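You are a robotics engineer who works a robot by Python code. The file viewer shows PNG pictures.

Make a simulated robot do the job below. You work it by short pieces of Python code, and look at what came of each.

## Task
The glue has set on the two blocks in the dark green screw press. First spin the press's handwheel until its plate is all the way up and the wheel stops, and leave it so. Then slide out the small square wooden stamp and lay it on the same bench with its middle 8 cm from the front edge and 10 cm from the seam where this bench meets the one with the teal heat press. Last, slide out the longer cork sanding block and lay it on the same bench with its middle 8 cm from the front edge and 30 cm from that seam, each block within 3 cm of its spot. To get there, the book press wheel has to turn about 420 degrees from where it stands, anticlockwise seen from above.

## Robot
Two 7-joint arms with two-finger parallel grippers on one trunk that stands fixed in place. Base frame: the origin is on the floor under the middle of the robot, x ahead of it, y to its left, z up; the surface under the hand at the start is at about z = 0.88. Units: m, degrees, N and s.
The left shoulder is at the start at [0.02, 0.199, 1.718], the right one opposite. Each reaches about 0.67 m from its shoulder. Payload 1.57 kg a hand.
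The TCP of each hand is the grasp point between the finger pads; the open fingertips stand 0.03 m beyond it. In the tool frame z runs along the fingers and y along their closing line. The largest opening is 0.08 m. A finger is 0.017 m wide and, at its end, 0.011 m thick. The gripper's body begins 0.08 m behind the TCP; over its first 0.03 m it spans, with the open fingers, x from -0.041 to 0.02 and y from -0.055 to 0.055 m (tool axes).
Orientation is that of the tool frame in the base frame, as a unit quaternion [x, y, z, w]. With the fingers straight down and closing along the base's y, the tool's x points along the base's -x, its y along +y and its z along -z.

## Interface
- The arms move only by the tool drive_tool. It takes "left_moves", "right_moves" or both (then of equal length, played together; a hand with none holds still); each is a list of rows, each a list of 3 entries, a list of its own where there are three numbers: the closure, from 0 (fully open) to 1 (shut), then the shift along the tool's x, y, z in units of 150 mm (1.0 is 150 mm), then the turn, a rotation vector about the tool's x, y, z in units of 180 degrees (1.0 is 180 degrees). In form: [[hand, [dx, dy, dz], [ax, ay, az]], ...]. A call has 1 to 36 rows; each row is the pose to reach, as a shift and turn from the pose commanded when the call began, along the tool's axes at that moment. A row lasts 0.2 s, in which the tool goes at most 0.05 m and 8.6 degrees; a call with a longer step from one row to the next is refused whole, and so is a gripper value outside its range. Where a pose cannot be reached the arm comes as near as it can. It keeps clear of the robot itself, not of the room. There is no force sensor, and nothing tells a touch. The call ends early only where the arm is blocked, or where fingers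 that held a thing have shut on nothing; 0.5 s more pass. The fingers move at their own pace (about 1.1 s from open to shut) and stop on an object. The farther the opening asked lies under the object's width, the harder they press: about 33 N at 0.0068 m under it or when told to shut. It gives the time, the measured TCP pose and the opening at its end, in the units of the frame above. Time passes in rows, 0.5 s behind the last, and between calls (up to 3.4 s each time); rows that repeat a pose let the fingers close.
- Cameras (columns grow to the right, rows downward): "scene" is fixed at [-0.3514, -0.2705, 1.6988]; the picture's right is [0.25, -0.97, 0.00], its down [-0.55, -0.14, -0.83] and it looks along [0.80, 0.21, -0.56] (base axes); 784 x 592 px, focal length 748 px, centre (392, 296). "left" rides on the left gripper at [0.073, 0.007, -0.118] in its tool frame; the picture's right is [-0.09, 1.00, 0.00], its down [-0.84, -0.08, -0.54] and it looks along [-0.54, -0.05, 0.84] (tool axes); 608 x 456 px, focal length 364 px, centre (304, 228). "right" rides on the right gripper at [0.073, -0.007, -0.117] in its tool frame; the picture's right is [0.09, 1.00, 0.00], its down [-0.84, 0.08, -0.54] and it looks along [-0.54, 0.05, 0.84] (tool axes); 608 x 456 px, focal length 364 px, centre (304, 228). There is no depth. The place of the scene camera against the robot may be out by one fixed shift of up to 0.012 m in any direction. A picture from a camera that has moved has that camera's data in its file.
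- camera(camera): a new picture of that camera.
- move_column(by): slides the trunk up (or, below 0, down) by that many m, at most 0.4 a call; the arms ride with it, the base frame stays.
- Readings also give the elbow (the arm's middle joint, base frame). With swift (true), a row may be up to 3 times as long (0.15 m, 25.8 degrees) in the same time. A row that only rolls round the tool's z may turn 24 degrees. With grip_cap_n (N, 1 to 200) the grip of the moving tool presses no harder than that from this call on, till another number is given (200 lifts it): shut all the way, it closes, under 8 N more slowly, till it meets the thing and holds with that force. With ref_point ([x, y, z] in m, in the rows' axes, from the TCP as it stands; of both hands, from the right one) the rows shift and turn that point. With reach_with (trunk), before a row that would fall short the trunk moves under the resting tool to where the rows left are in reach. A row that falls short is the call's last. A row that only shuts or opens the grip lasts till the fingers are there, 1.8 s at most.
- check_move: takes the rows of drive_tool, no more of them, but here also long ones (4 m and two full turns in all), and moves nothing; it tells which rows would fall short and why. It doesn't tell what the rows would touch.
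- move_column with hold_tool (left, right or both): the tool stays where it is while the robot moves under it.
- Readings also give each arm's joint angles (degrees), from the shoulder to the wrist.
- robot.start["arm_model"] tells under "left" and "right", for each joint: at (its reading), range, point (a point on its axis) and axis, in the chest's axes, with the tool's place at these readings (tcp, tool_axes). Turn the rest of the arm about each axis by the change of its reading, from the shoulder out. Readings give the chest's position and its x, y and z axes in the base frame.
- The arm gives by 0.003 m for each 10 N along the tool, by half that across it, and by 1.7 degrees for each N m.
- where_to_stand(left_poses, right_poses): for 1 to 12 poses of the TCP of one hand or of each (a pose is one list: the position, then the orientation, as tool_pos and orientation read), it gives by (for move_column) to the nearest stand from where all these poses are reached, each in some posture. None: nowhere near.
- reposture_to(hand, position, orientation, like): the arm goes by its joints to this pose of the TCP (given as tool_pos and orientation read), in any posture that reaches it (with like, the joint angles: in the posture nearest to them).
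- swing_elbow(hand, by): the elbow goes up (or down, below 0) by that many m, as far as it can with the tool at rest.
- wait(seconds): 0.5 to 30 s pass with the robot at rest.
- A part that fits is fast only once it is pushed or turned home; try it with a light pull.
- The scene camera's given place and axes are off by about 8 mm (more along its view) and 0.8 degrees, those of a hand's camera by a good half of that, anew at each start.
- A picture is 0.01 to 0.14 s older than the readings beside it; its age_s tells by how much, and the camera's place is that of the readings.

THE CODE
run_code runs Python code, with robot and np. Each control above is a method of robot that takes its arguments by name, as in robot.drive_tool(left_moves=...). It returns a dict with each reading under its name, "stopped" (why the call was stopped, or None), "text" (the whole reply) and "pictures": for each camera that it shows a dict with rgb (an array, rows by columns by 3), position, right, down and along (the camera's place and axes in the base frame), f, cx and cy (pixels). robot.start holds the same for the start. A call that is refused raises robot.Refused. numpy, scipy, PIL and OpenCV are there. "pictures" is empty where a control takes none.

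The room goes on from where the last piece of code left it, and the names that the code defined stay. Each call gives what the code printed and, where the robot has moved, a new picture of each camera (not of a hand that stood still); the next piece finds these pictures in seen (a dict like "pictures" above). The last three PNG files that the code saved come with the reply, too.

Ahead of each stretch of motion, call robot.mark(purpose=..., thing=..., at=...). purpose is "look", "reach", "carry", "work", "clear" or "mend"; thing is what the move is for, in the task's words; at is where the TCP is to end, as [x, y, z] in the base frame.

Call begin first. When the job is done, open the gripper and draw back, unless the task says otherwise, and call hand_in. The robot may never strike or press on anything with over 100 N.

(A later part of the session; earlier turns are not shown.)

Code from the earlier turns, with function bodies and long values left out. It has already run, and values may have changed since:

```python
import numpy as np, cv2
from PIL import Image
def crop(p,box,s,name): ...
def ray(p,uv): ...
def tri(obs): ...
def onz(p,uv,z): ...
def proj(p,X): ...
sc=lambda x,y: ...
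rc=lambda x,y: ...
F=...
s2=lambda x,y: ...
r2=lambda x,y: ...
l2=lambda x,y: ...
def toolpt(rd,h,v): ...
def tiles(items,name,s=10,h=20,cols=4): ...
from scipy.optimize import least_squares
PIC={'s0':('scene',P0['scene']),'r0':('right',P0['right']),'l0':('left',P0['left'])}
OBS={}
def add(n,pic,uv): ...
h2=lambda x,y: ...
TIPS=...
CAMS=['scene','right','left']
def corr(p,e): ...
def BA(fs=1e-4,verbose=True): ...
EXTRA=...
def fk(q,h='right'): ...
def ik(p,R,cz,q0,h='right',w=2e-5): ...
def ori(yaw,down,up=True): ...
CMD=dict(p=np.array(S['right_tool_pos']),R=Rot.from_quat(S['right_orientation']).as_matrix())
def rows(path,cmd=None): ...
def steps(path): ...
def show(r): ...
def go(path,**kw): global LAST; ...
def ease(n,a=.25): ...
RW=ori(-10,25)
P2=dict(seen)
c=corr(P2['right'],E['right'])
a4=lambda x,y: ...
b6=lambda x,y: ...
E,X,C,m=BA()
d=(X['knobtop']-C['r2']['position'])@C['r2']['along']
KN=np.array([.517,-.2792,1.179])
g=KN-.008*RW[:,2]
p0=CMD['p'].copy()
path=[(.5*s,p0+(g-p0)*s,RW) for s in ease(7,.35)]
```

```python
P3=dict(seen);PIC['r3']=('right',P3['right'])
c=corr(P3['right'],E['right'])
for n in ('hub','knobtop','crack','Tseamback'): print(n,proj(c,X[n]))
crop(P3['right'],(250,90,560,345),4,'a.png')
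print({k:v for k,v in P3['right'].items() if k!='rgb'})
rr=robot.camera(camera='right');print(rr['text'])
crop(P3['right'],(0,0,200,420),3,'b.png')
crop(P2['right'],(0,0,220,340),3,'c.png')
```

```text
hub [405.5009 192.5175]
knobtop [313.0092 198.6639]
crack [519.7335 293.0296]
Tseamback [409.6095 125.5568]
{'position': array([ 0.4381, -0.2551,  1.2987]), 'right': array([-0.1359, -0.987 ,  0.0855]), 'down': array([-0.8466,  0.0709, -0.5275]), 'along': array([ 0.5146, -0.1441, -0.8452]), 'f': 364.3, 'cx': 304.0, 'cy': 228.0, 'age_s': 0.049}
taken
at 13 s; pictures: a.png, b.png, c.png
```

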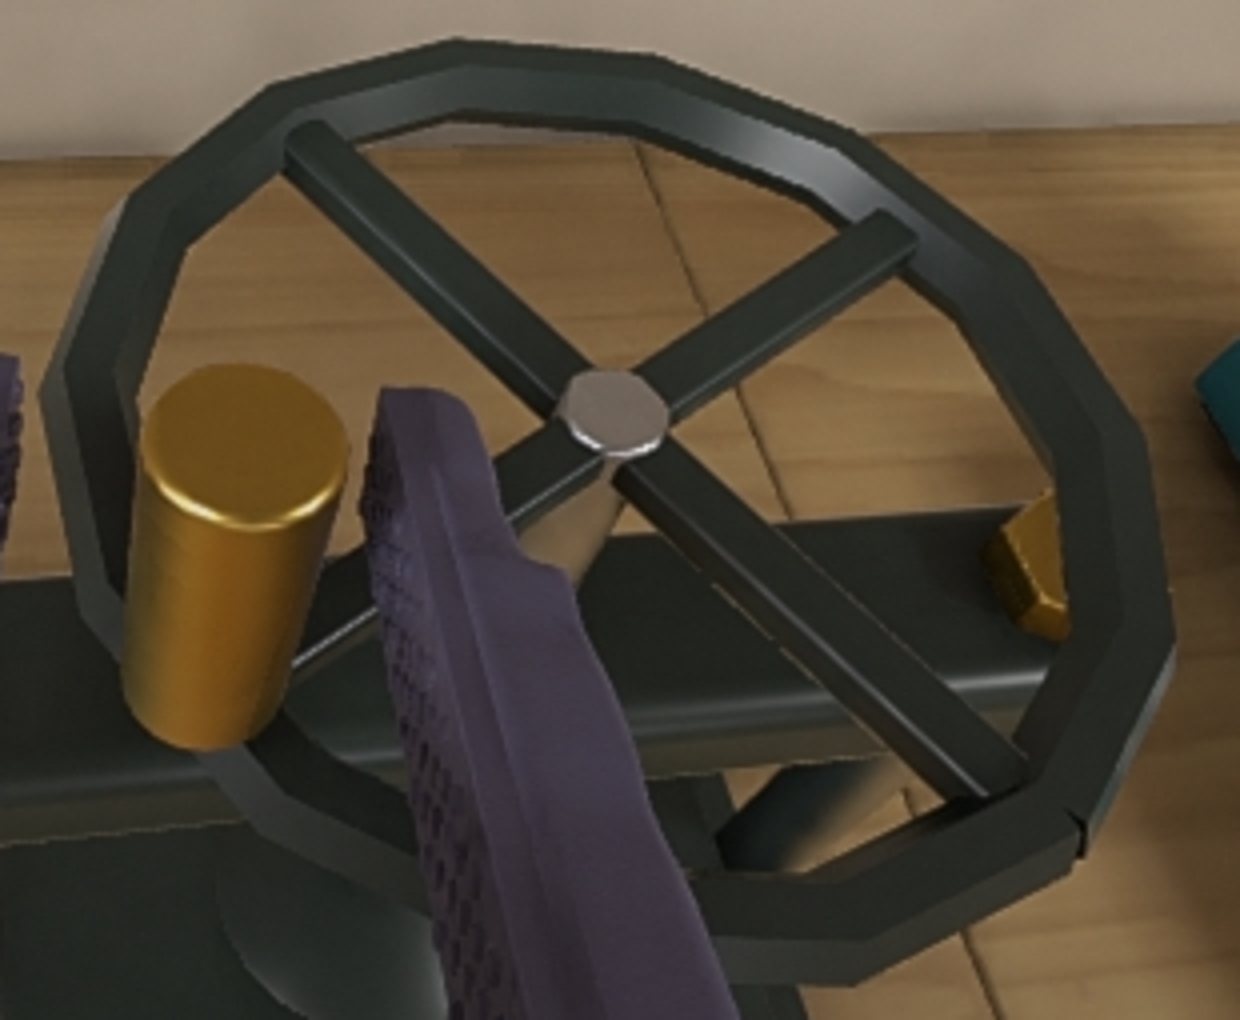

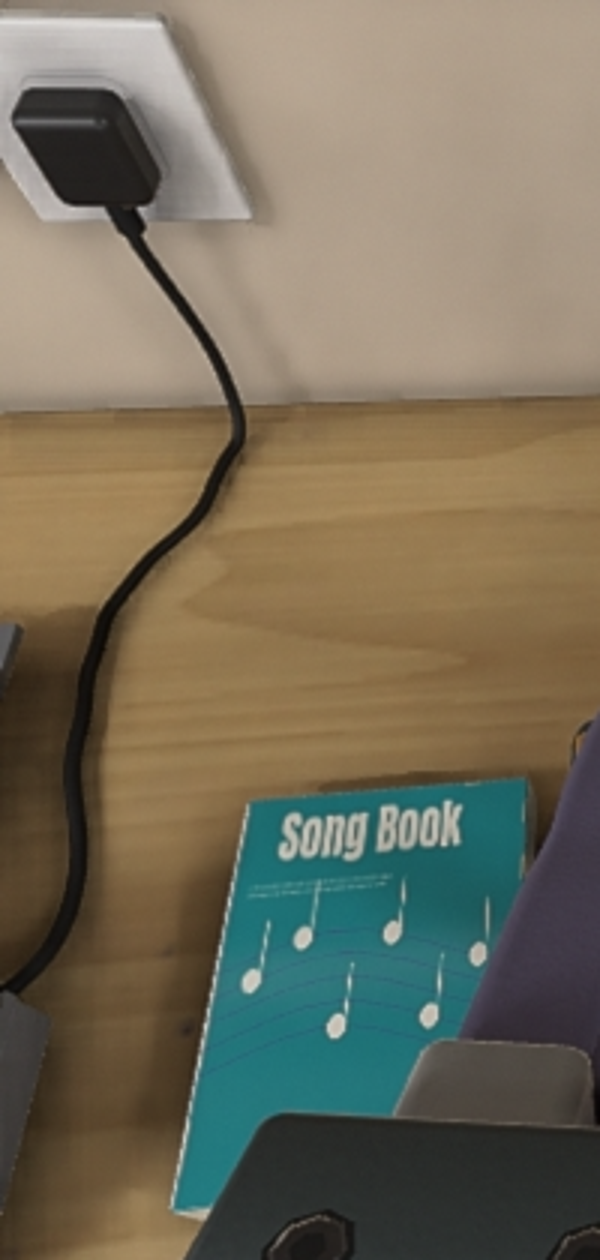

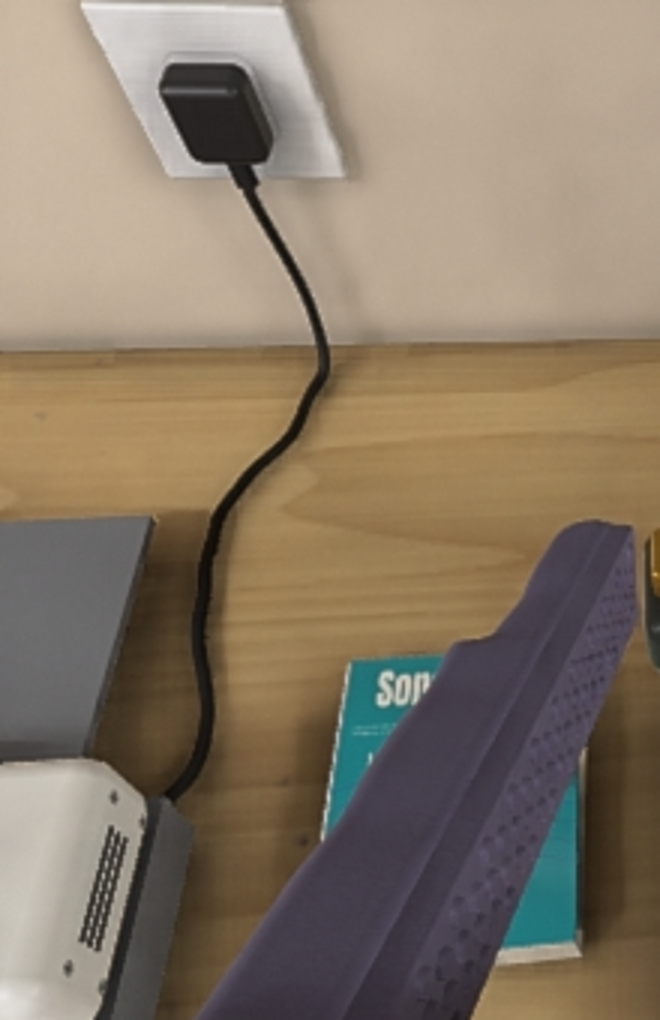

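```python
a3=lambda x,y:(250+x/4,90+y/4);t3=lambda x,y:(x/3,y/3)
add('hub','r3',a3(614,411));add('knobtop','r3',a3(245,442));add('crack','r3',a3(1080,823));add('Tseamback','r3',a3(637,144))
add('sockBR','r3',t3(252,219));add('sockBR','r2',t3(347,177));add('sockBR','s0',h2(899,477))
add('bookBL','r3',t3(249,801));add('bookBL','r2',t3(350,660));add('bookBL','s0',s2(515,100))
add('bookBR','r3',t3(528,778));add('bookBR','s0',s2(815,147));add('bookBR','l0',l2(412,1050));add('bookBR','r0',r2(50,1013))
for n,a,b,c in (('n1',(251,980),(505,237),(539,916)),('n2',(303,937),(560,217),(518,943)),('n3',(336,1026),(586,291),(460,887)),('n4',(392,932),(651,236),(454,946)),('n5',(429,1015),(681,307),(394,891))):
    add(n,'r3',t3(*a));add(n,'s0',s2(*b));add(n,'l0',l2(*c))
def BA(verbose=True,only=None):
    names=[n for n in OBS if len(OBS[n])>1];pk=[k for k in PIC if PIC[k][0]!='scene']
    X0=[tri([(PIC[k][1],uv) for k,uv in OBS[n]])[0] for n in names]
    N=25+6*len(pk)
    x0=np.r_[np.zeros(21),0.88,0.0075,0.03,0.0,np.zeros(6*len(pk)),np.ravel(X0)]
    def res(x,det=False):
        E={c:x[7*i:7*i+7] for i,c in enumerate(CAMS)};zt,w,tz,dy=x[21:25];X=dict(zip(names,x[N:].reshape(-1,3)))
        D=dict(zip(pk,x[25:N].reshape(-1,6)))
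        C0={k:corr(p,E[c]) for k,(c,p) in PIC.items()}
        C={k:(corr(C0[k],np.r_[D[k],0]) if k in D else C0[k]) for k in C0}
        r=[];d={}
        for c in CAMS:
            sp,sr=(.007,.6) if c=='scene' else (.003,.35)
            r+=list(E[c][:3]/(sp*np.array([1,1,2])))+list(E[c][3:6]/np.radians(sr))+[E[c][6]/.002]
        for k in D: r+=list(D[k][:3]/.0006)+list(D[k][3:]/np.radians(.12))
        r+=[(zt-.88)/.005,(w-.008)/.001,(tz-.03)/.001,dy/.0005]
        for n in names:
            for k,uv in OBS[n]:
                e=proj(C[k],X[n])-uv;r+=list(e/.5);d[n,k]=e
            if n[0]=='T': r.append((X[n][2]-zt)/.0005)
        for k,rd,h,sx,sy,uv in TIPS:
            e=proj(C0[k],toolpt(rd,h,[sx*w,sy*(rd[h+'_opening']/2+dy),tz]))-uv;r+=list(e/.8);d[k,h,sx,sy]=e
        for fn in EXTRA: r+=list(fn(X))
        if det: return E,X,C,d,x[21:25],D
        return np.array(r)
    s=least_squares(res,x0,loss='soft_l1',f_scale=2,x_scale=.01,max_nfev=25)
    E,X,C,d,m,D=res(s.x,True)
    if verbose:
        print('cost',s.cost,m)
        for c in E: print(c,E[c][:3],np.degrees(E[c][3:6]),E[c][6])
        for k in D: print(k,D[k][:3],np.degrees(D[k][3:]))
        for n in X:
            if only is None or n.startswith(only): print(n,X[n])
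        print({k:v for k,v in d.items() if np.linalg.norm(v)>1})
    return E,X,C,m
ONLY=('hub','knob','nut','plate','stamp','cork','base','lip','crack','Tseam')
E,X,C,m=BA(only=ONLY)
print('radius',np.linalg.norm((X['knobtop']-X['hub'])[:2]),np.degrees(np.arctan2(*(X['knobtop']-X['hub'])[1::-1])))
```

```text
cost 178.29523241110226 [ 0.8621  0.0077  0.0344 -0.0007]
scene [-0.0083 -0.0041  0.0057] [ 0.107   0.2154 -0.1409] -0.00025669472478921646
right [-0.0007 -0.0068  0.0021] [ 0.3146  0.5132 -0.2697] -0.00036591889556667997
left [-0.0028 -0.0046  0.0063] [-0.4786  0.2283 -0.0243] 0.0007218657293780566
r0 [-0.0012  0.003  -0.0022] [-0.2166 -0.206   0.0283]
l0 [0.0003 0.0001 0.0003] [-0.2629  0.1091 -0.0294]
r2 [0.     0.0013 0.0018] [-0.0726  0.0327  0.03  ]
l2 [0.0015 0.0001 0.    ] [0.0392 0.1173 0.0043]
r3 [-0.0001  0.0002  0.0024] [-0.0195  0.1414 -0.1595]
hub [ 0.5661 -0.3476  1.1352]
knobtop [ 0.5273 -0.2808  1.186 ]
nutL [ 0.5705 -0.2328  1.0724]
nutR [ 0.5746 -0.4638  1.0719]
plateFL [ 0.4826 -0.2534  0.9325]
plateFR [ 0.4862 -0.4448  0.9321]
stampFL [ 0.4361 -0.3665  0.9115]
stampFR [ 0.4355 -0.4114  0.915 ]
stampBL [ 0.4781 -0.3666  0.9162]
stampBR [ 0.4779 -0.4108  0.9183]
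corkFL [ 0.4437 -0.2469  0.9079]
corkFR [ 0.4433 -0.3593  0.9134]
baseFR [ 0.4823 -0.4802  0.8843]
baseFL [ 0.4778 -0.2173  0.8843]
lipFR [ 0.4249 -0.4395  0.8912]
lipFL [ 0.4231 -0.2583  0.8904]
Tseamback [ 0.9149 -0.5569  0.8623]
crack [ 0.4967 -0.387   1.1389]
corkBL [ 0.5007 -0.2461  0.9214]
{('nutL', 's0'): array([-0.748 ,  1.5622]), ('nutR', 'r0'): array([-0.2433,  1.424 ]), ('plateFL', 's0'): array([-0.5953,  1.8947]), ('baseFL', 'r0'): array([ 0.3029, -1.0537]), ('Tseamback', 's0'): array([-0.3103, -2.2484]), ('Tred3', 'r0'): array([ 0.0471, -1.0699]), ('tn4', 's0'): array([-0.3122, -1.4514]), ('sockBR', 's0'): array([ 2.9057, -1.1445]), ('r0', 'right', 1, -1): array([-0.2588, -1.1466]), ('r0', 'right', -1, -1): array([-0.7397, -0.7794]), ('s0', 'right', 1, 1): array([1.3092, 0.1322]), ('s0', 'right', 1, -1): array([-2.4669,  0.1666]), ('s0', 'right', -1, -1): array([-2.4706,  0.2303]), ('s0', 'left', 1, 1): array([ 0.8894, -2.6628]), ('s0', 'left', -1, 1): array([ 0.3036, -2.5623]), ('s0', 'left', 1, -1): array([-1.0136, -2.165 ])}
radius 0.07717745515779485 120.10959631849896
at 13 s; pictures: none, as the robot has not moved
```

```python
import scipy.optimize as so
def least_squares(f,x0,**kw):
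    if kw.get('loss')=='soft_l1':
        return so.least_squares(f,x0,x_scale=.01,max_nfev=30,ftol=1e-6)
    return so.least_squares(f,x0,**kw)
E,X,C,m=BA(only=ONLY)
print('radius',np.linalg.norm((X['knobtop']-X['hub'])[:2]),np.degrees(np.arctan2(*(X['knobtop']-X['hub'])[1::-1])))
```

```text
cost 58.21616265828051 [0.8799 0.008  0.0295 0.0006]
scene [-0.0057 -0.0058  0.0036] [0.3508 0.0039 0.0022] 0.0008730869059383981
right [-0.0003 -0.0039 -0.0086] [0.248  0.4222 0.0083] 0.00012838451440785927
left [-0.0025 -0.0014 -0.0038] [-0.4819  0.0522  0.035 ] 0.0002972113623418153
r0 [ 0.0004  0.0005 -0.0002] [-0.0724  0.1154 -0.0011]
l0 [-0.0001  0.0001  0.0002] [-0.0907 -0.0646 -0.0419]
r2 [0.0004 0.0005 0.0001] [-0.01    0.012  -0.0171]
l2 [ 0.0005  0.0003 -0.0006] [-0.0153  0.129   0.028 ]
r3 [ 0.0006 -0.0003  0.0003] [-0.0042  0.0971  0.0426]
hub [ 0.5543 -0.3444  1.1479]
knobtop [ 0.517  -0.2791  1.1975]
nutL [ 0.5522 -0.2321  1.0941]
nutR [ 0.5515 -0.456   1.0943]
plateFL [ 0.4709 -0.251   0.9528]
plateFR [ 0.4721 -0.4382  0.9525]
stampFL [ 0.4263 -0.3618  0.9286]
stampFR [ 0.4256 -0.4059  0.9318]
stampBL [ 0.4674 -0.3619  0.9335]
stampBR [ 0.4671 -0.4053  0.9354]
corkFL [ 0.4341 -0.2444  0.9251]
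corkFR [ 0.4334 -0.3548  0.9304]
baseFR [ 0.4694 -0.4728  0.904 ]
baseFL [ 0.4671 -0.2154  0.9036]
lipFR [ 0.415  -0.4333  0.9087]
lipFL [ 0.4136 -0.2555  0.9081]
Tseamback [ 0.894  -0.5485  0.8798]
crack [ 0.4865 -0.3833  1.1505]
corkBL [ 0.4904 -0.2437  0.9385]
{('plateFL', 'r0'): array([1.11  , 0.7852])}
radius 0.07512267660494633 119.72154202695
at 13 s; pictures: none, as the robot has not moved
```

```python
RK=.075;A0=119.8
u=lambda a:np.array([np.cos(np.radians(a)),np.sin(np.radians(a)),0])
g0=CMD['p']+np.array([0,-.0007,0]);CEN=g0-RK*u(A0)
robot.mark(purpose='work',thing="the press's handwheel",at=(CEN+RK*u(180)).tolist())
path=[(1,CMD['p'].copy(),RW)]+[(1,CEN+RK*u(A0+(180-A0)*s),RW) for s in ease(9,.25)]
print(steps(path))
r4=go(path)
```

```text
(10, np.float64(0.011614829872502546), np.float64(0.0))
{'stopped': None, 'time': 16.4, 'left_tool_pos': [0.3123, 0.2745, 0.9783], 'right_tool_pos': [0.4711, -0.3406, 1.1812], 'right_orientation': [0.841, -0.068, 0.536, 0.043], 'right_opening': 0.0197, 'right_joint angles': [41.7, 72.9, -52.7, 113.6, 14.7, -49.0, -108.0], 'right_elbow': [0.0915, -0.4247, 1.2925], "right joints allow a turn about the tool's z of": [340.0, -70.0], 'chest position': [0.0004, 0.0013, 1.3494]}
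err [-0.001   0.0031 -0.0012] [ 0.029  -0.0242  0.7755]
at 16 s; pictures: scene, right
```

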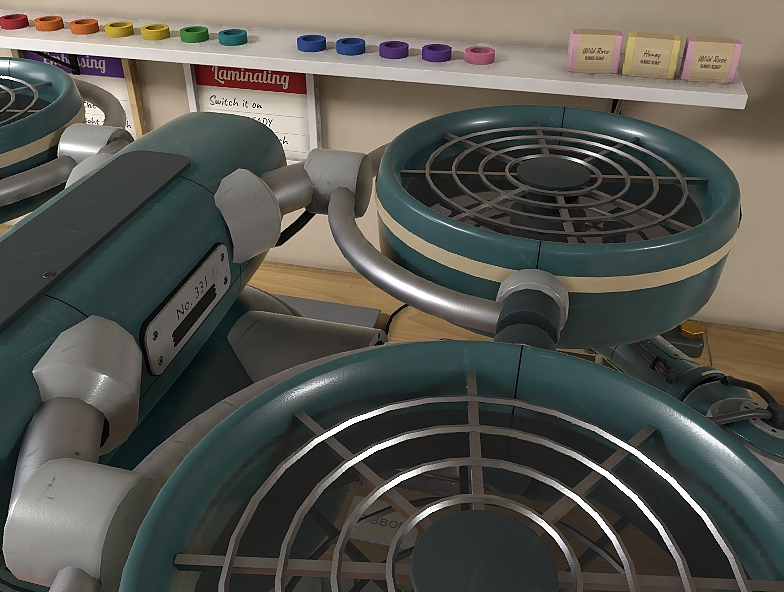

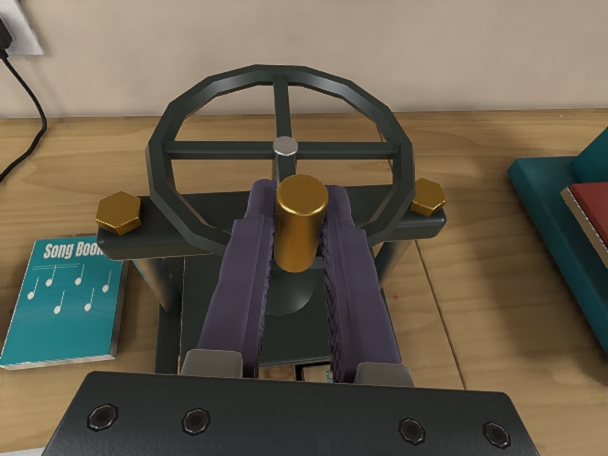

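```python
P4=dict(seen)
def over(p,pts,box,s,name):
    from PIL import ImageDraw
    c=corr(p,E['right'])
    im=Image.fromarray(np.asarray(p['rgb']).astype(np.uint8)).crop(box);im=im.resize((im.width*s,im.height*s),Image.BICUBIC);d=ImageDraw.Draw(im)
    for n,x in pts.items():
        a,b=(proj(c,x)-box[:2])*s;d.line([a-6,b,a+6,b],fill='red');d.line([a,b-6,a,b+6],fill='red');d.text((a+5,b+3),n,fill='yellow')
    im.save(name);return c
c=over(P4['right'],{n:X[n] for n in('hub','nutL','nutR')}|{'k':X['hub']+RK*u(178)+[0,0,.0496],'+5':X['hub']+[0,0,.005]},(80,50,460,290),4,'a.png')
```

```text
at 16 s; pictures: a.png
```

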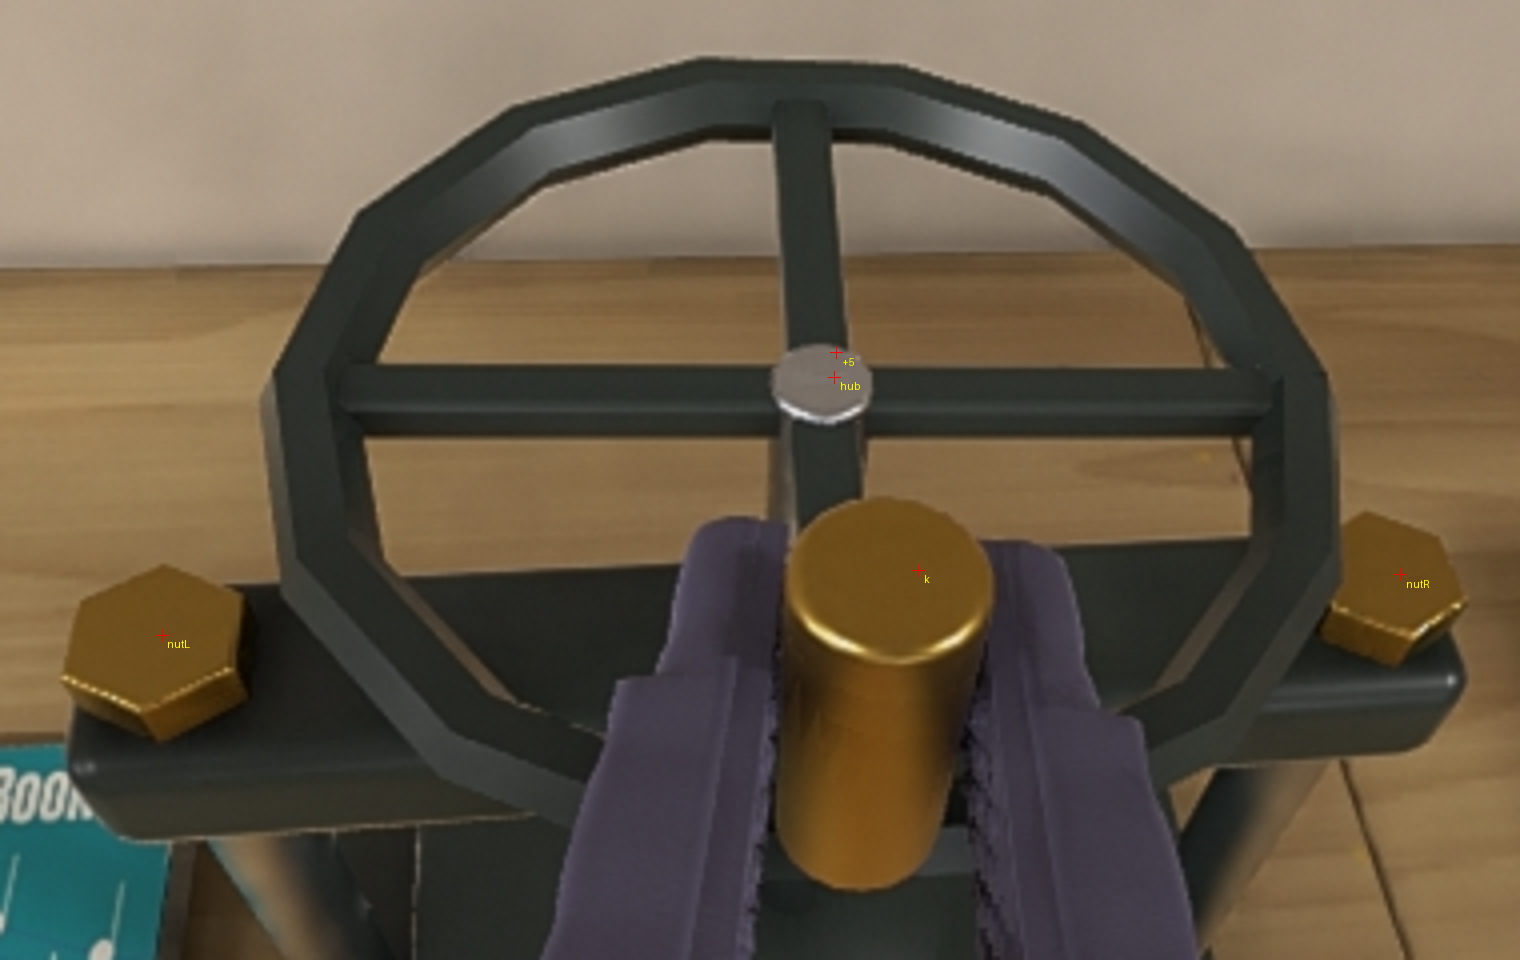

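```python
path=[(1,CEN+RK*u(180+(535-180)*s),RW) for s in ease(36,.12)]
print(steps(path))
ck=robot.check_move(right_moves=rows(path))['text'];print(ck)
if 'every row is in reach' in ck:
    robot.mark(purpose='work',thing="the press's handwheel",at=(CEN+RK*u(540)).tolist())
    r5=go(path)
```

```text
(36, np.float64(0.01463408677191514), np.float64(0.0))
every row is in reach
{'stopped': None, 'time': 23.9, 'left_tool_pos': [0.3099, 0.2743, 0.9777], 'right_tool_pos': [0.4666, -0.3338, 1.1823], 'right_orientation': [0.841, -0.066, 0.535, 0.041], 'right_opening': 0.0197, 'right_joint angles': [43.6, 73.2, -54.9, 115.4, 14.7, -50.4, -107.1], 'right_elbow': [0.091, -0.4244, 1.2943], "right joints allow a turn about the tool's z of": [330.0, -70.0], 'chest position': [-0.0025, 0.0013, 1.3487]}
err [-0.0058  0.0034 -0.0001] [0.1073 0.0659 1.086 ]
at 24 s; pictures: scene, right
```

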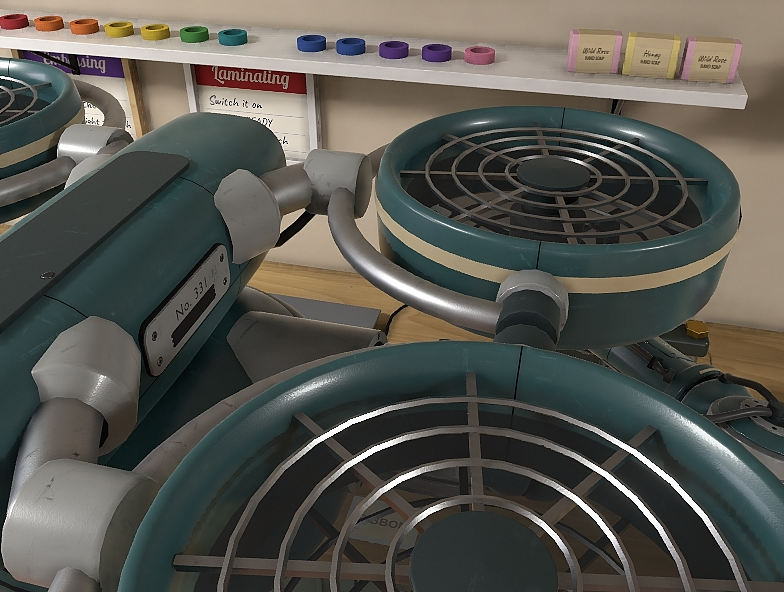

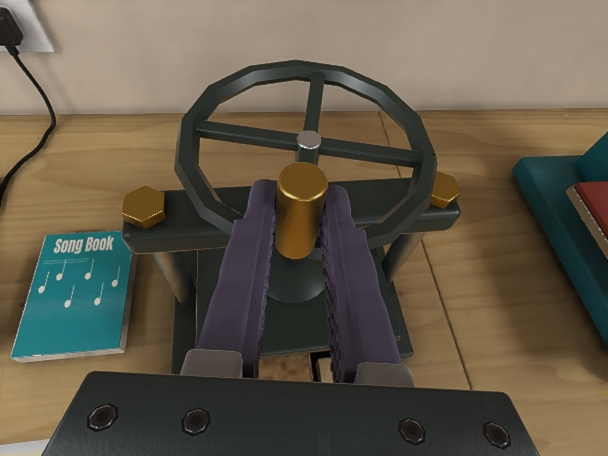

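```python
P5=dict(seen)
def wang(p,a,b):
    c=corr(p,E['right']);A=onz(c,a,1.1475);B=onz(c,b,1.1475);d=A-B
    return np.degrees(np.arctan2(d[1],d[0]))+90,(A+B)/2
print(wang(P4['right'],(80+350/4,50+380/4),(80+1260/4,50+383/4)),wang(P5['right'],(200,125.5),(418,155)))
ss=ease(6,.3)
path=[(1,CEN+np.array([-.0045,.0008,0])*min(1,s*1.5)+RK*u(535+(549-535)*s),RW) for s in ss]
r6=go(path)
```

```text
(np.float64(177.47633176175094), array([ 0.5539, -0.3424,  1.1475])) (np.float64(167.4645853924612), array([ 0.5534, -0.3514,  1.1475]))
{'stopped': None, 'time': 25.2, 'left_tool_pos': [0.3126, 0.2744, 0.9782], 'right_tool_pos': [0.4666, -0.3515, 1.1829], 'right_orientation': [0.841, -0.066, 0.536, 0.041], 'right_opening': 0.0196, 'right_joint angles': [42.8, 75.7, -54.7, 113.3, 15.4, -46.1, -107.0], 'right_elbow': [0.0869, -0.4268, 1.2999], "right joints allow a turn about the tool's z of": [360.0, -70.0], 'chest position': [-0.0007, 0.0001, 1.3484]}
err [-0.002   0.0032  0.0005] [ 0.0989 -0.0304  1.0908]
at 25 s; pictures: scene, right
```

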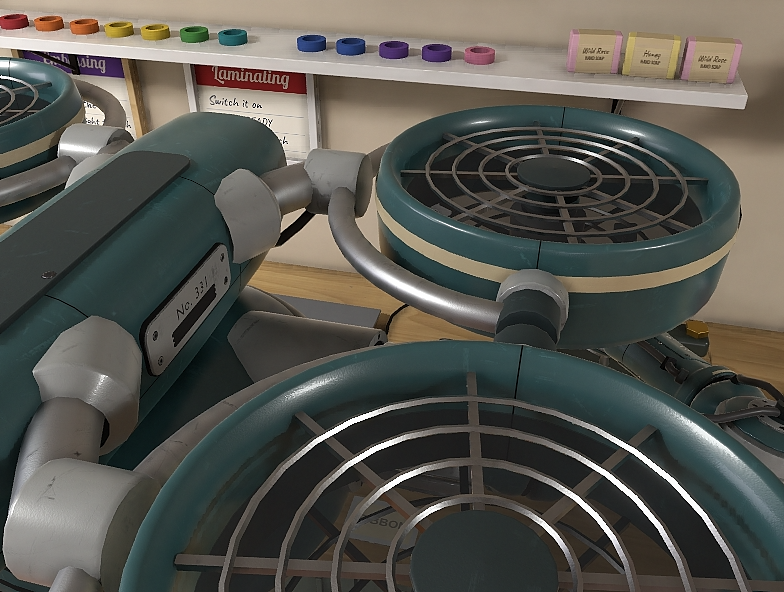

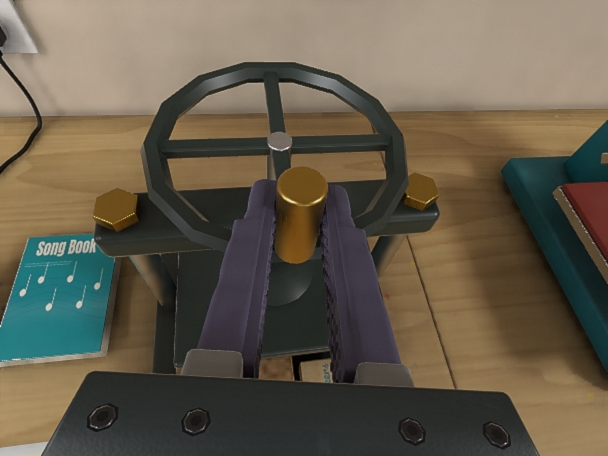

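```python
P6=dict(seen)
pts={n:X[n] for n in('hub','nutL','nutR','bookBL','bookBR','n1','n2','n3','n4','n5','sockBR','Tseamback','plateFL','plateFR','stampBL')}
c=over(P4['right'],pts,(0,40,480,400),3,'a.png')
c=over(P5['right'],pts,(0,40,480,400),3,'b.png')
c=over(P6['right'],pts,(0,40,480,400),3,'c.png')
print(wang(P6['right'],(163,144.5),(386,139)))
```

```text
(np.float64(180.07672781080686), array([ 0.5548, -0.3494,  1.1475]))
at 25 s; pictures: a.png, b.png, c.png
```

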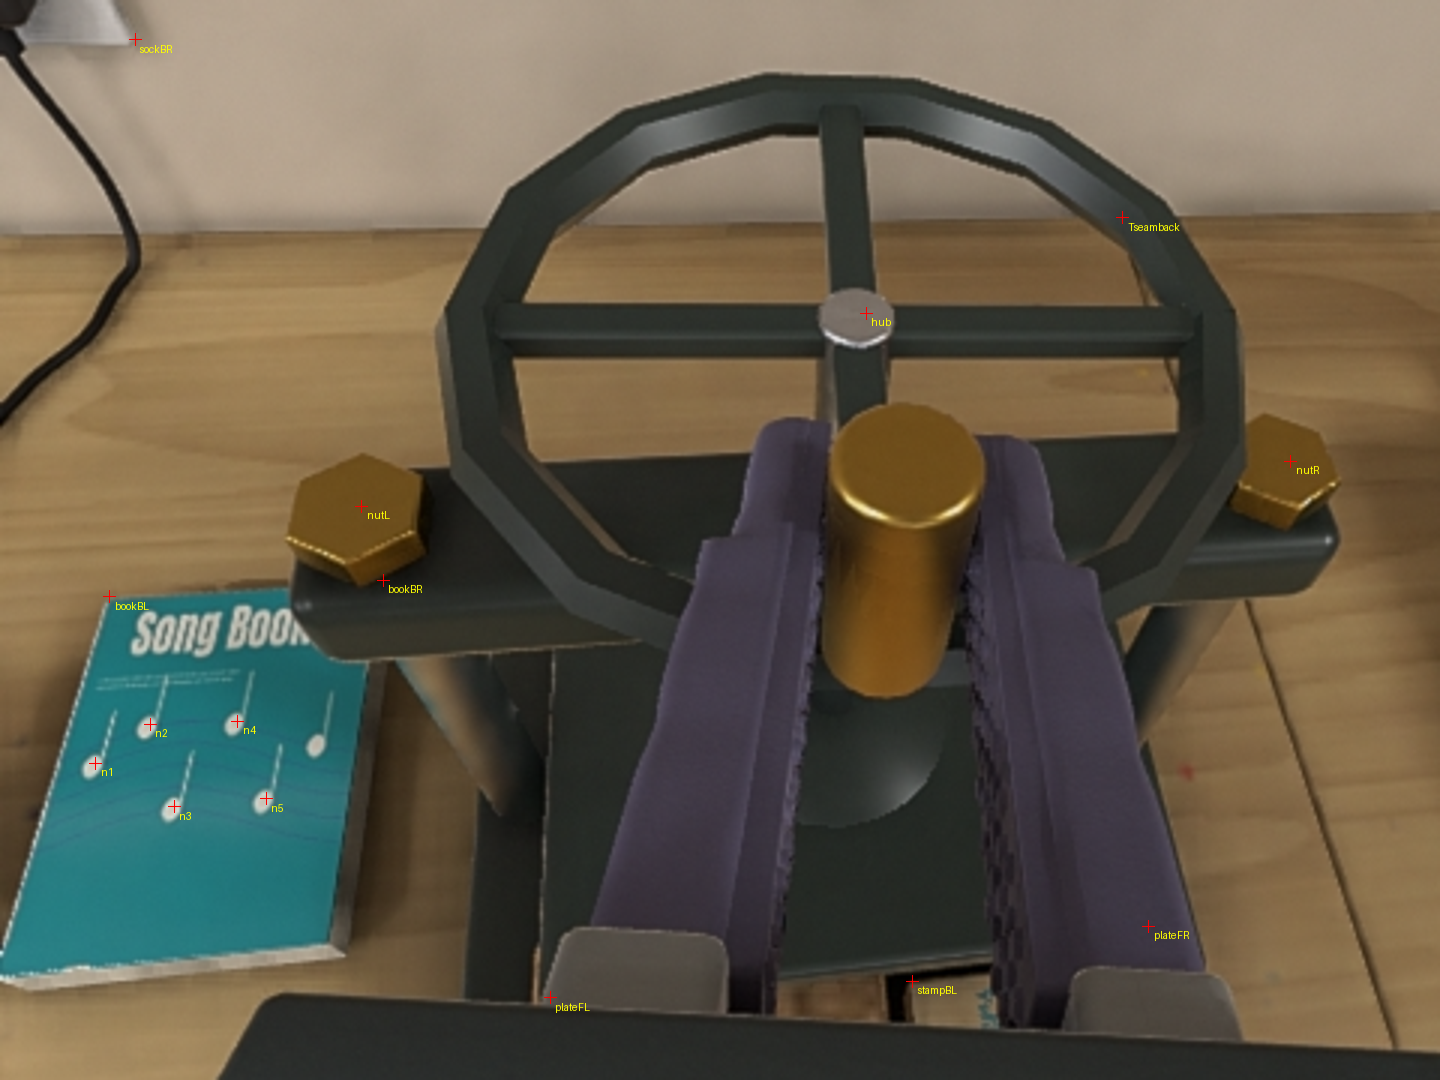

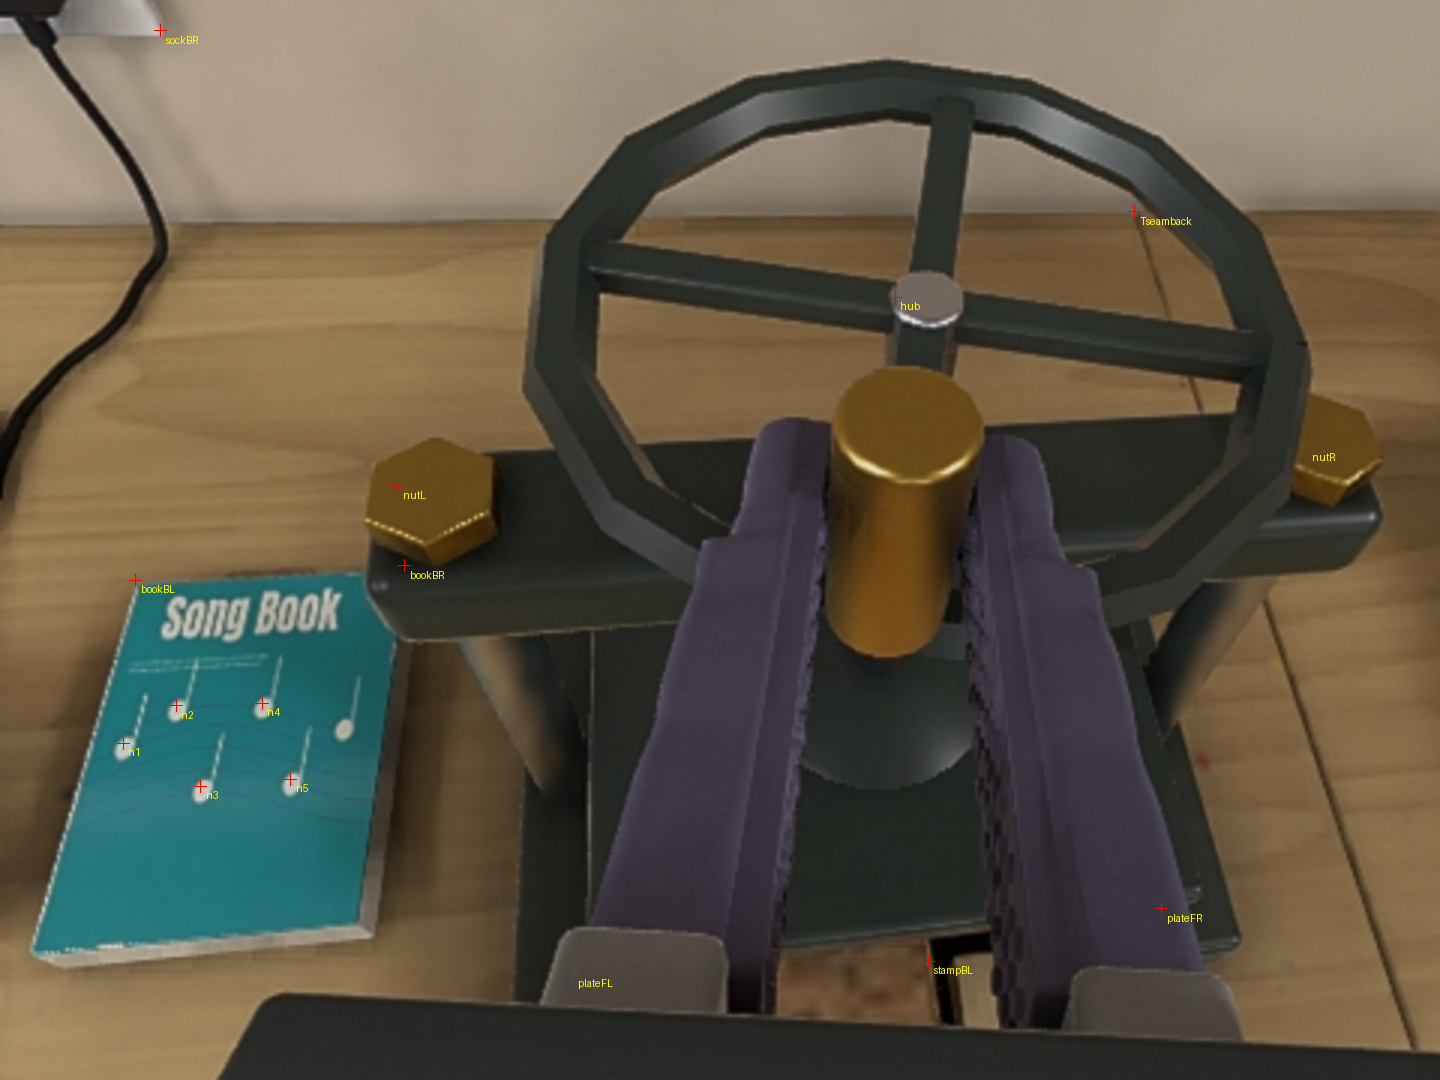

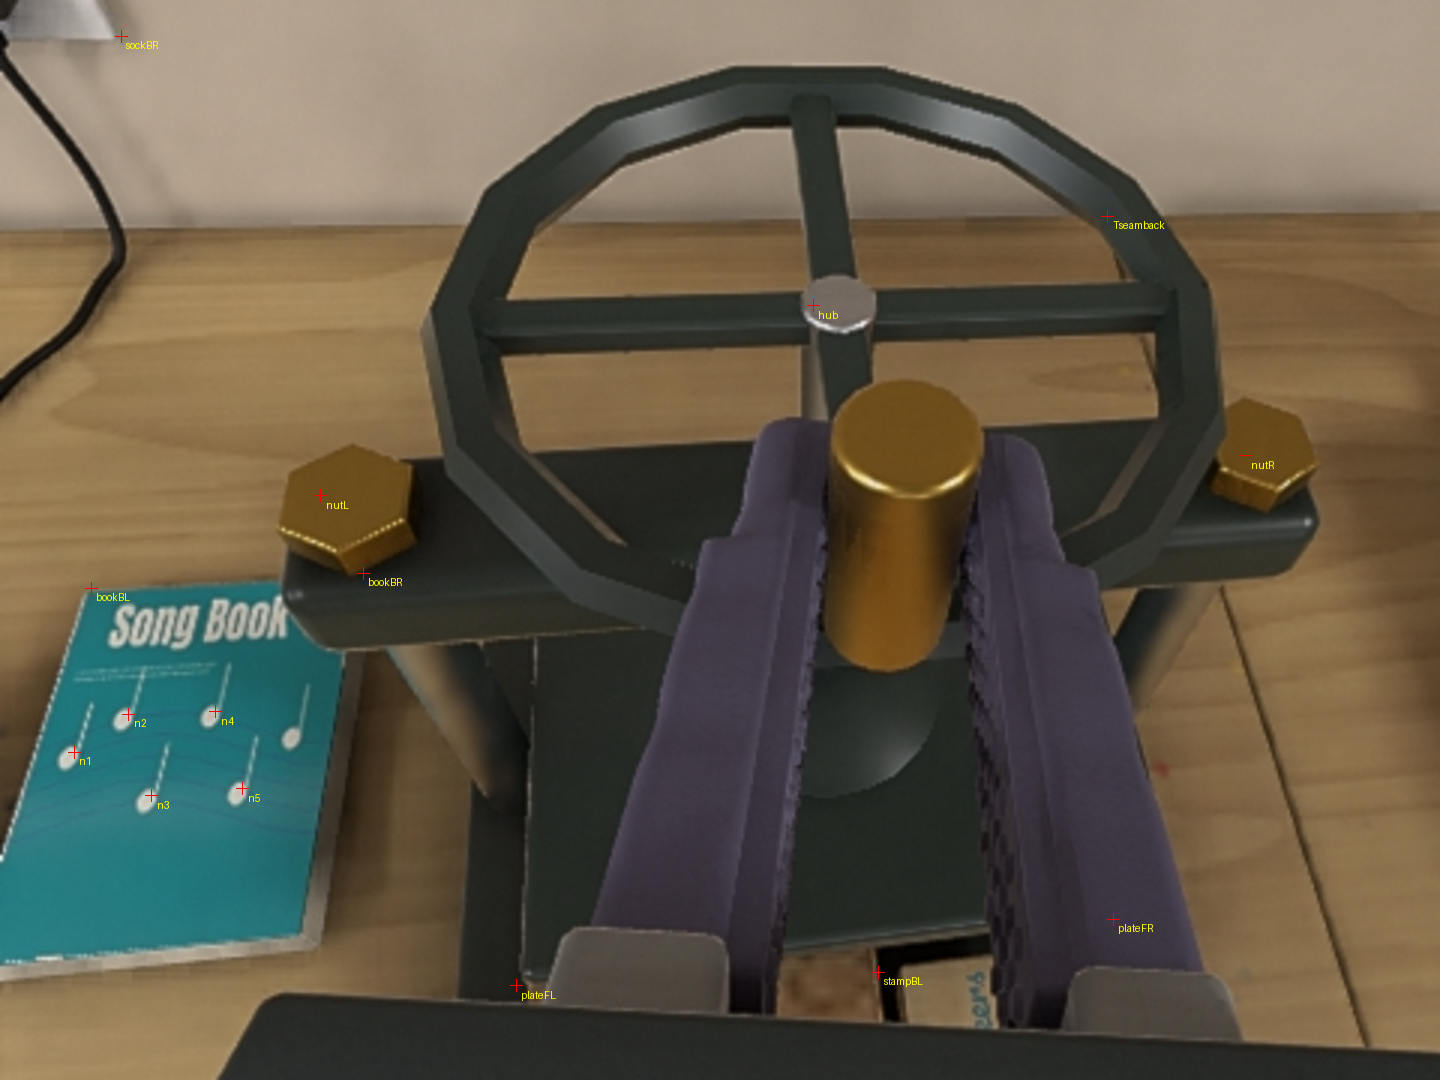

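```python
o3=lambda x,y:(x/3,40+y/3)
def pang(p,a,b):
    c=corr(p,E['right']);A=onz(c,a,1.0942);B=onz(c,b,1.0942);d=A-B
    return np.degrees(np.arctan2(d[1],d[0]))+90,(A+B)/2
print('press',pang(P4['right'],o3(363,453),o3(1266,414)),pang(P6['right'],o3(353,444),o3(1245,398)))
print('wheel',wang(P6['right'],o3(500,299),o3(1155,283)))
path=[(1,CEN+np.array([-.0045-.001*s,.0008,0])+RK*u(549+4*s),RW) for s in (.35,.75,1)]
r7=go(path)
```

```text
press (np.float64(179.94506352204837), array([ 0.5674, -0.3423,  1.0942])) (np.float64(180.9805215170872), array([ 0.5689, -0.3493,  1.0942]))
wheel (np.float64(180.20237310505865), array([ 0.5589, -0.3505,  1.1475]))
{'stopped': None, 'time': 26.1, 'left_tool_pos': [0.3114, 0.275, 0.9787], 'right_tool_pos': [0.4683, -0.3517, 1.1833], 'right_orientation': [0.841, -0.067, 0.535, 0.041], 'right_opening': 0.0196, 'right_joint angles': [42.8, 76.0, -54.7, 113.1, 15.7, -45.6, -107.1], 'right_elbow': [0.0841, -0.4277, 1.3022], "right joints allow a turn about the tool's z of": [360.0, -70.0], 'chest position': [-0.0006, 0.0006, 1.3485]}
err [-0.0003  0.0081  0.0009] [0.1687 0.0605 0.9896]
at 26 s; pictures: scene
```

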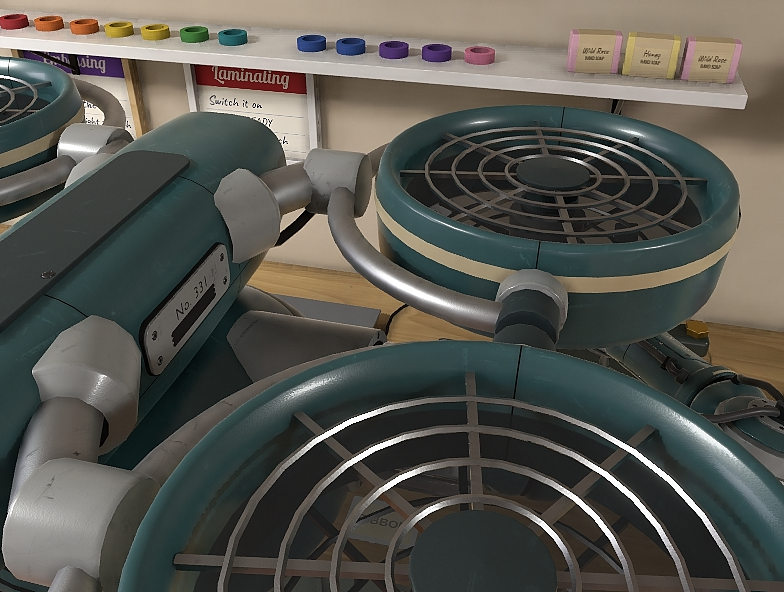

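```python
P7=dict(seen)
c=over(P7['right'],pts,(0,40,480,400),3,'c.png')
```

```text
at 26 s; pictures: c.png
```

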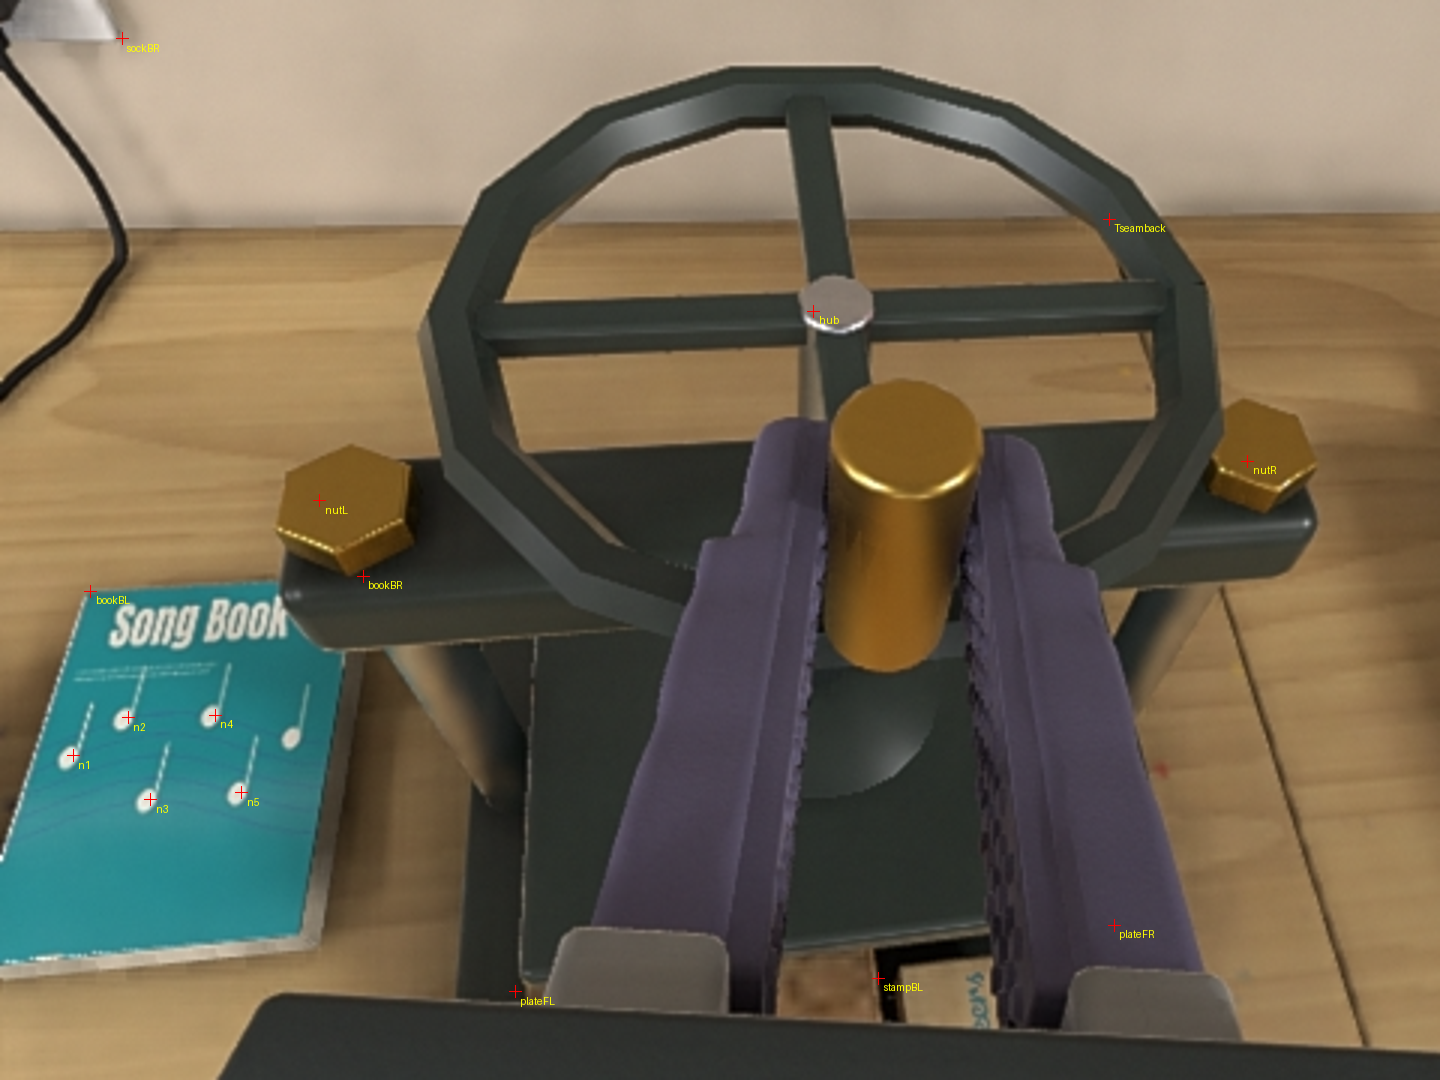

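```python
print(r7['text'])
rr=robot.camera(camera='right');P7b=rr['pictures']
gray=lambda p:cv2.cvtColor(np.asarray(p['rgb']).astype(np.uint8),cv2.COLOR_RGB2GRAY)
pp={'note':(79,304),'song':(60,248),'sock':(35,52),'heat':(505,163),'heat2':(556,190),'nutL':(116,210),'nutR':(428,192),'hub':(280,141),'spokeL':(166,148),'spokeR':(386,142),'stamp':(302,362)}
for nm,Q in (('P7',P7),('P7b',P7b)):
    a=np.float32(list(pp.values())).reshape(-1,1,2)
    b,st,_=cv2.calcOpticalFlowPyrLK(gray(P6['right']),gray(Q['right']),a,None,winSize=(21,21),maxLevel=1)
    print(nm,{k:tuple(np.round(v,2).tolist()) for k,v in zip(pp,(b-a).reshape(-1,2).astype(float))})
for r in (r4,r5,r6,r7):
    print(fk(r['right_joint angles'])[0]+[0,0,1.3487],r['right_tool_pos'])
```

```text
time: 26.1
left_tool_pos: [0.3114, 0.275, 0.9787]
left_orientation: [0.0, 1.0, 0.001, -0.001]
left_opening: 0.08
left_joint angles: [23.5, 46.9, -34.6, 98.0, 51.1, -92.1, 29.1]
left_elbow: [0.1091, 0.3621, 1.1969]
right_tool_pos: [0.4683, -0.3517, 1.1833]
right_orientation: [0.841, -0.067, 0.535, 0.041]
right_opening: 0.0196
right_joint angles: [42.8, 76.0, -54.7, 113.1, 15.7, -45.6, -107.1]
right_elbow: [0.0841, -0.4277, 1.3022]
right joints allow a turn about the tool's z of: [360.0, -70.0]
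trunk travel left (down, up): [-0.723, 0.517]
chest position: [-0.0006, 0.0006, 1.3485]
chest axes: [[1.0, 0.0, -0.0004], [0.0, 1.0, 0.0015], [0.0004, -0.0015, 1.0]]
P7 {'note': (-0.05, -0.09), 'song': (0.13, -0.02), 'sock': (0.34, 0.02), 'heat': (-0.61, 2.91), 'heat2': (0.26, 0.22), 'nutL': (-0.33, -0.36), 'nutR': (-0.56, 0.37), 'hub': (-0.97, 0.2), 'spokeL': (-1.32, 0.91), 'spokeR': (-0.67, -0.51), 'stamp': (-0.31, 0.18)}
P7b {'note': (-0.08, -0.06), 'song': (0.14, -0.03), 'sock': (0.49, 0.19), 'heat': (0.39, 0.3), 'heat2': (0.38, 0.42), 'nutL': (-0.85, -0.09), 'nutR': (-0.39, 0.27), 'hub': (-1.03, 0.2), 'spokeL': (-1.07, 0.82), 'spokeR': (-0.81, -0.38), 'stamp': (-0.27, 0.22)}
[ 0.4714 -0.3406  1.1827] [0.4711, -0.3406, 1.1812]
[ 0.468  -0.3329  1.1839] [0.4666, -0.3338, 1.1823]
[ 0.4677 -0.3508  1.1834] [0.4666, -0.3515, 1.1829]
[ 0.4676 -0.3524  1.1835] [0.4683, -0.3517, 1.1833]
at 26 s; pictures: none, as the robot has not moved
```

```python
c=corr(P5['right'],E['right'])
print('baseFR',onz(c,o3(1240,940),.904))
for z in (.953,.97,.98,.99,1.0): print(z,'plateFR',onz(c,o3(1200,893),z),'plateFL',onz(corr(P6['right'],E['right']),o3(523,973),z))
q=np.array(r7['right_joint angles'])
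for yaw,dn,tip in ((-5,35,(.43,-.37,1.08)),(0,45,(.45,-.39,.935)),(0,45,(.43,-.41,.915)),(0,45,(.32,-.449,.888)),(0,45,(.45,-.34,.94)),(-30,45,(.43,-.33,.92)),(30,45,(.43,-.33,.92)),(0,45,(.32,-.25,.888))):
    R=ori(yaw,dn);q,e=ik(np.array(tip)-.03*R[:,2],R,1.3487,q);print(yaw,dn,tip,q.round(0),round(e,4),fk(q)[2][3])
```

```text
baseFR [ 0.469 -0.482  0.904]
0.953 plateFR [ 0.4757 -0.4523  0.953 ] plateFL [ 0.4744 -0.2527  0.953 ]
0.97 plateFR [ 0.4717 -0.4457  0.97  ] plateFL [ 0.4705 -0.2565  0.97  ]
0.98 plateFR [ 0.4693 -0.4418  0.98  ] plateFL [ 0.4681 -0.2586  0.98  ]
0.99 plateFR [ 0.4669 -0.4379  0.99  ] plateFL [ 0.4658 -0.2608  0.99  ]
1.0 plateFR [ 0.4645 -0.4339  1.    ] plateFL [ 0.4635 -0.263   1.    ]
-5 35 (0.43, -0.37, 1.08) [ 32.  85. -62. 114.   9. -33. -97.] 0.0 [ 0.0536 -0.4353 -0.0306]
0 45 (0.45, -0.39, 0.935) [  44.   62.  -86.   71.   17.   -9. -109.] 0.0 [ 0.1153 -0.3984 -0.0951]
0 45 (0.43, -0.41, 0.915) [  35.   62.  -77.   66.   14.   -4. -110.] 0.0 [ 0.1018 -0.3976 -0.1085]
0 45 (0.32, -0.449, 0.888) [ -14.   63.  -30.   71.   13.    6. -126.] 0.0 [ 0.0134 -0.4069 -0.121 ]
0 45 (0.45, -0.34, 0.94) [  17.   54.  -43.   83.   27.  -27. -141.] 0.0 [ 0.0843 -0.3818 -0.1426]
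-30 45 (0.43, -0.33, 0.92) [  12.   35.  -34.   86.   -7.  -58. -108.] 0.0 [ 0.0846 -0.3232 -0.1958]
30 45 (0.43, -0.33, 0.92) [ 37.  58. -74.  58. -31.  23. -88.] 0.0 [ 0.1158 -0.3874 -0.1151]
0 45 (0.32, -0.25, 0.888) [ 12.  58. -75. 105. -27. -46. -79.] 0.0 [ 0.0581 -0.3885 -0.1434]
at 26 s; pictures: none, as the robot has not moved
```

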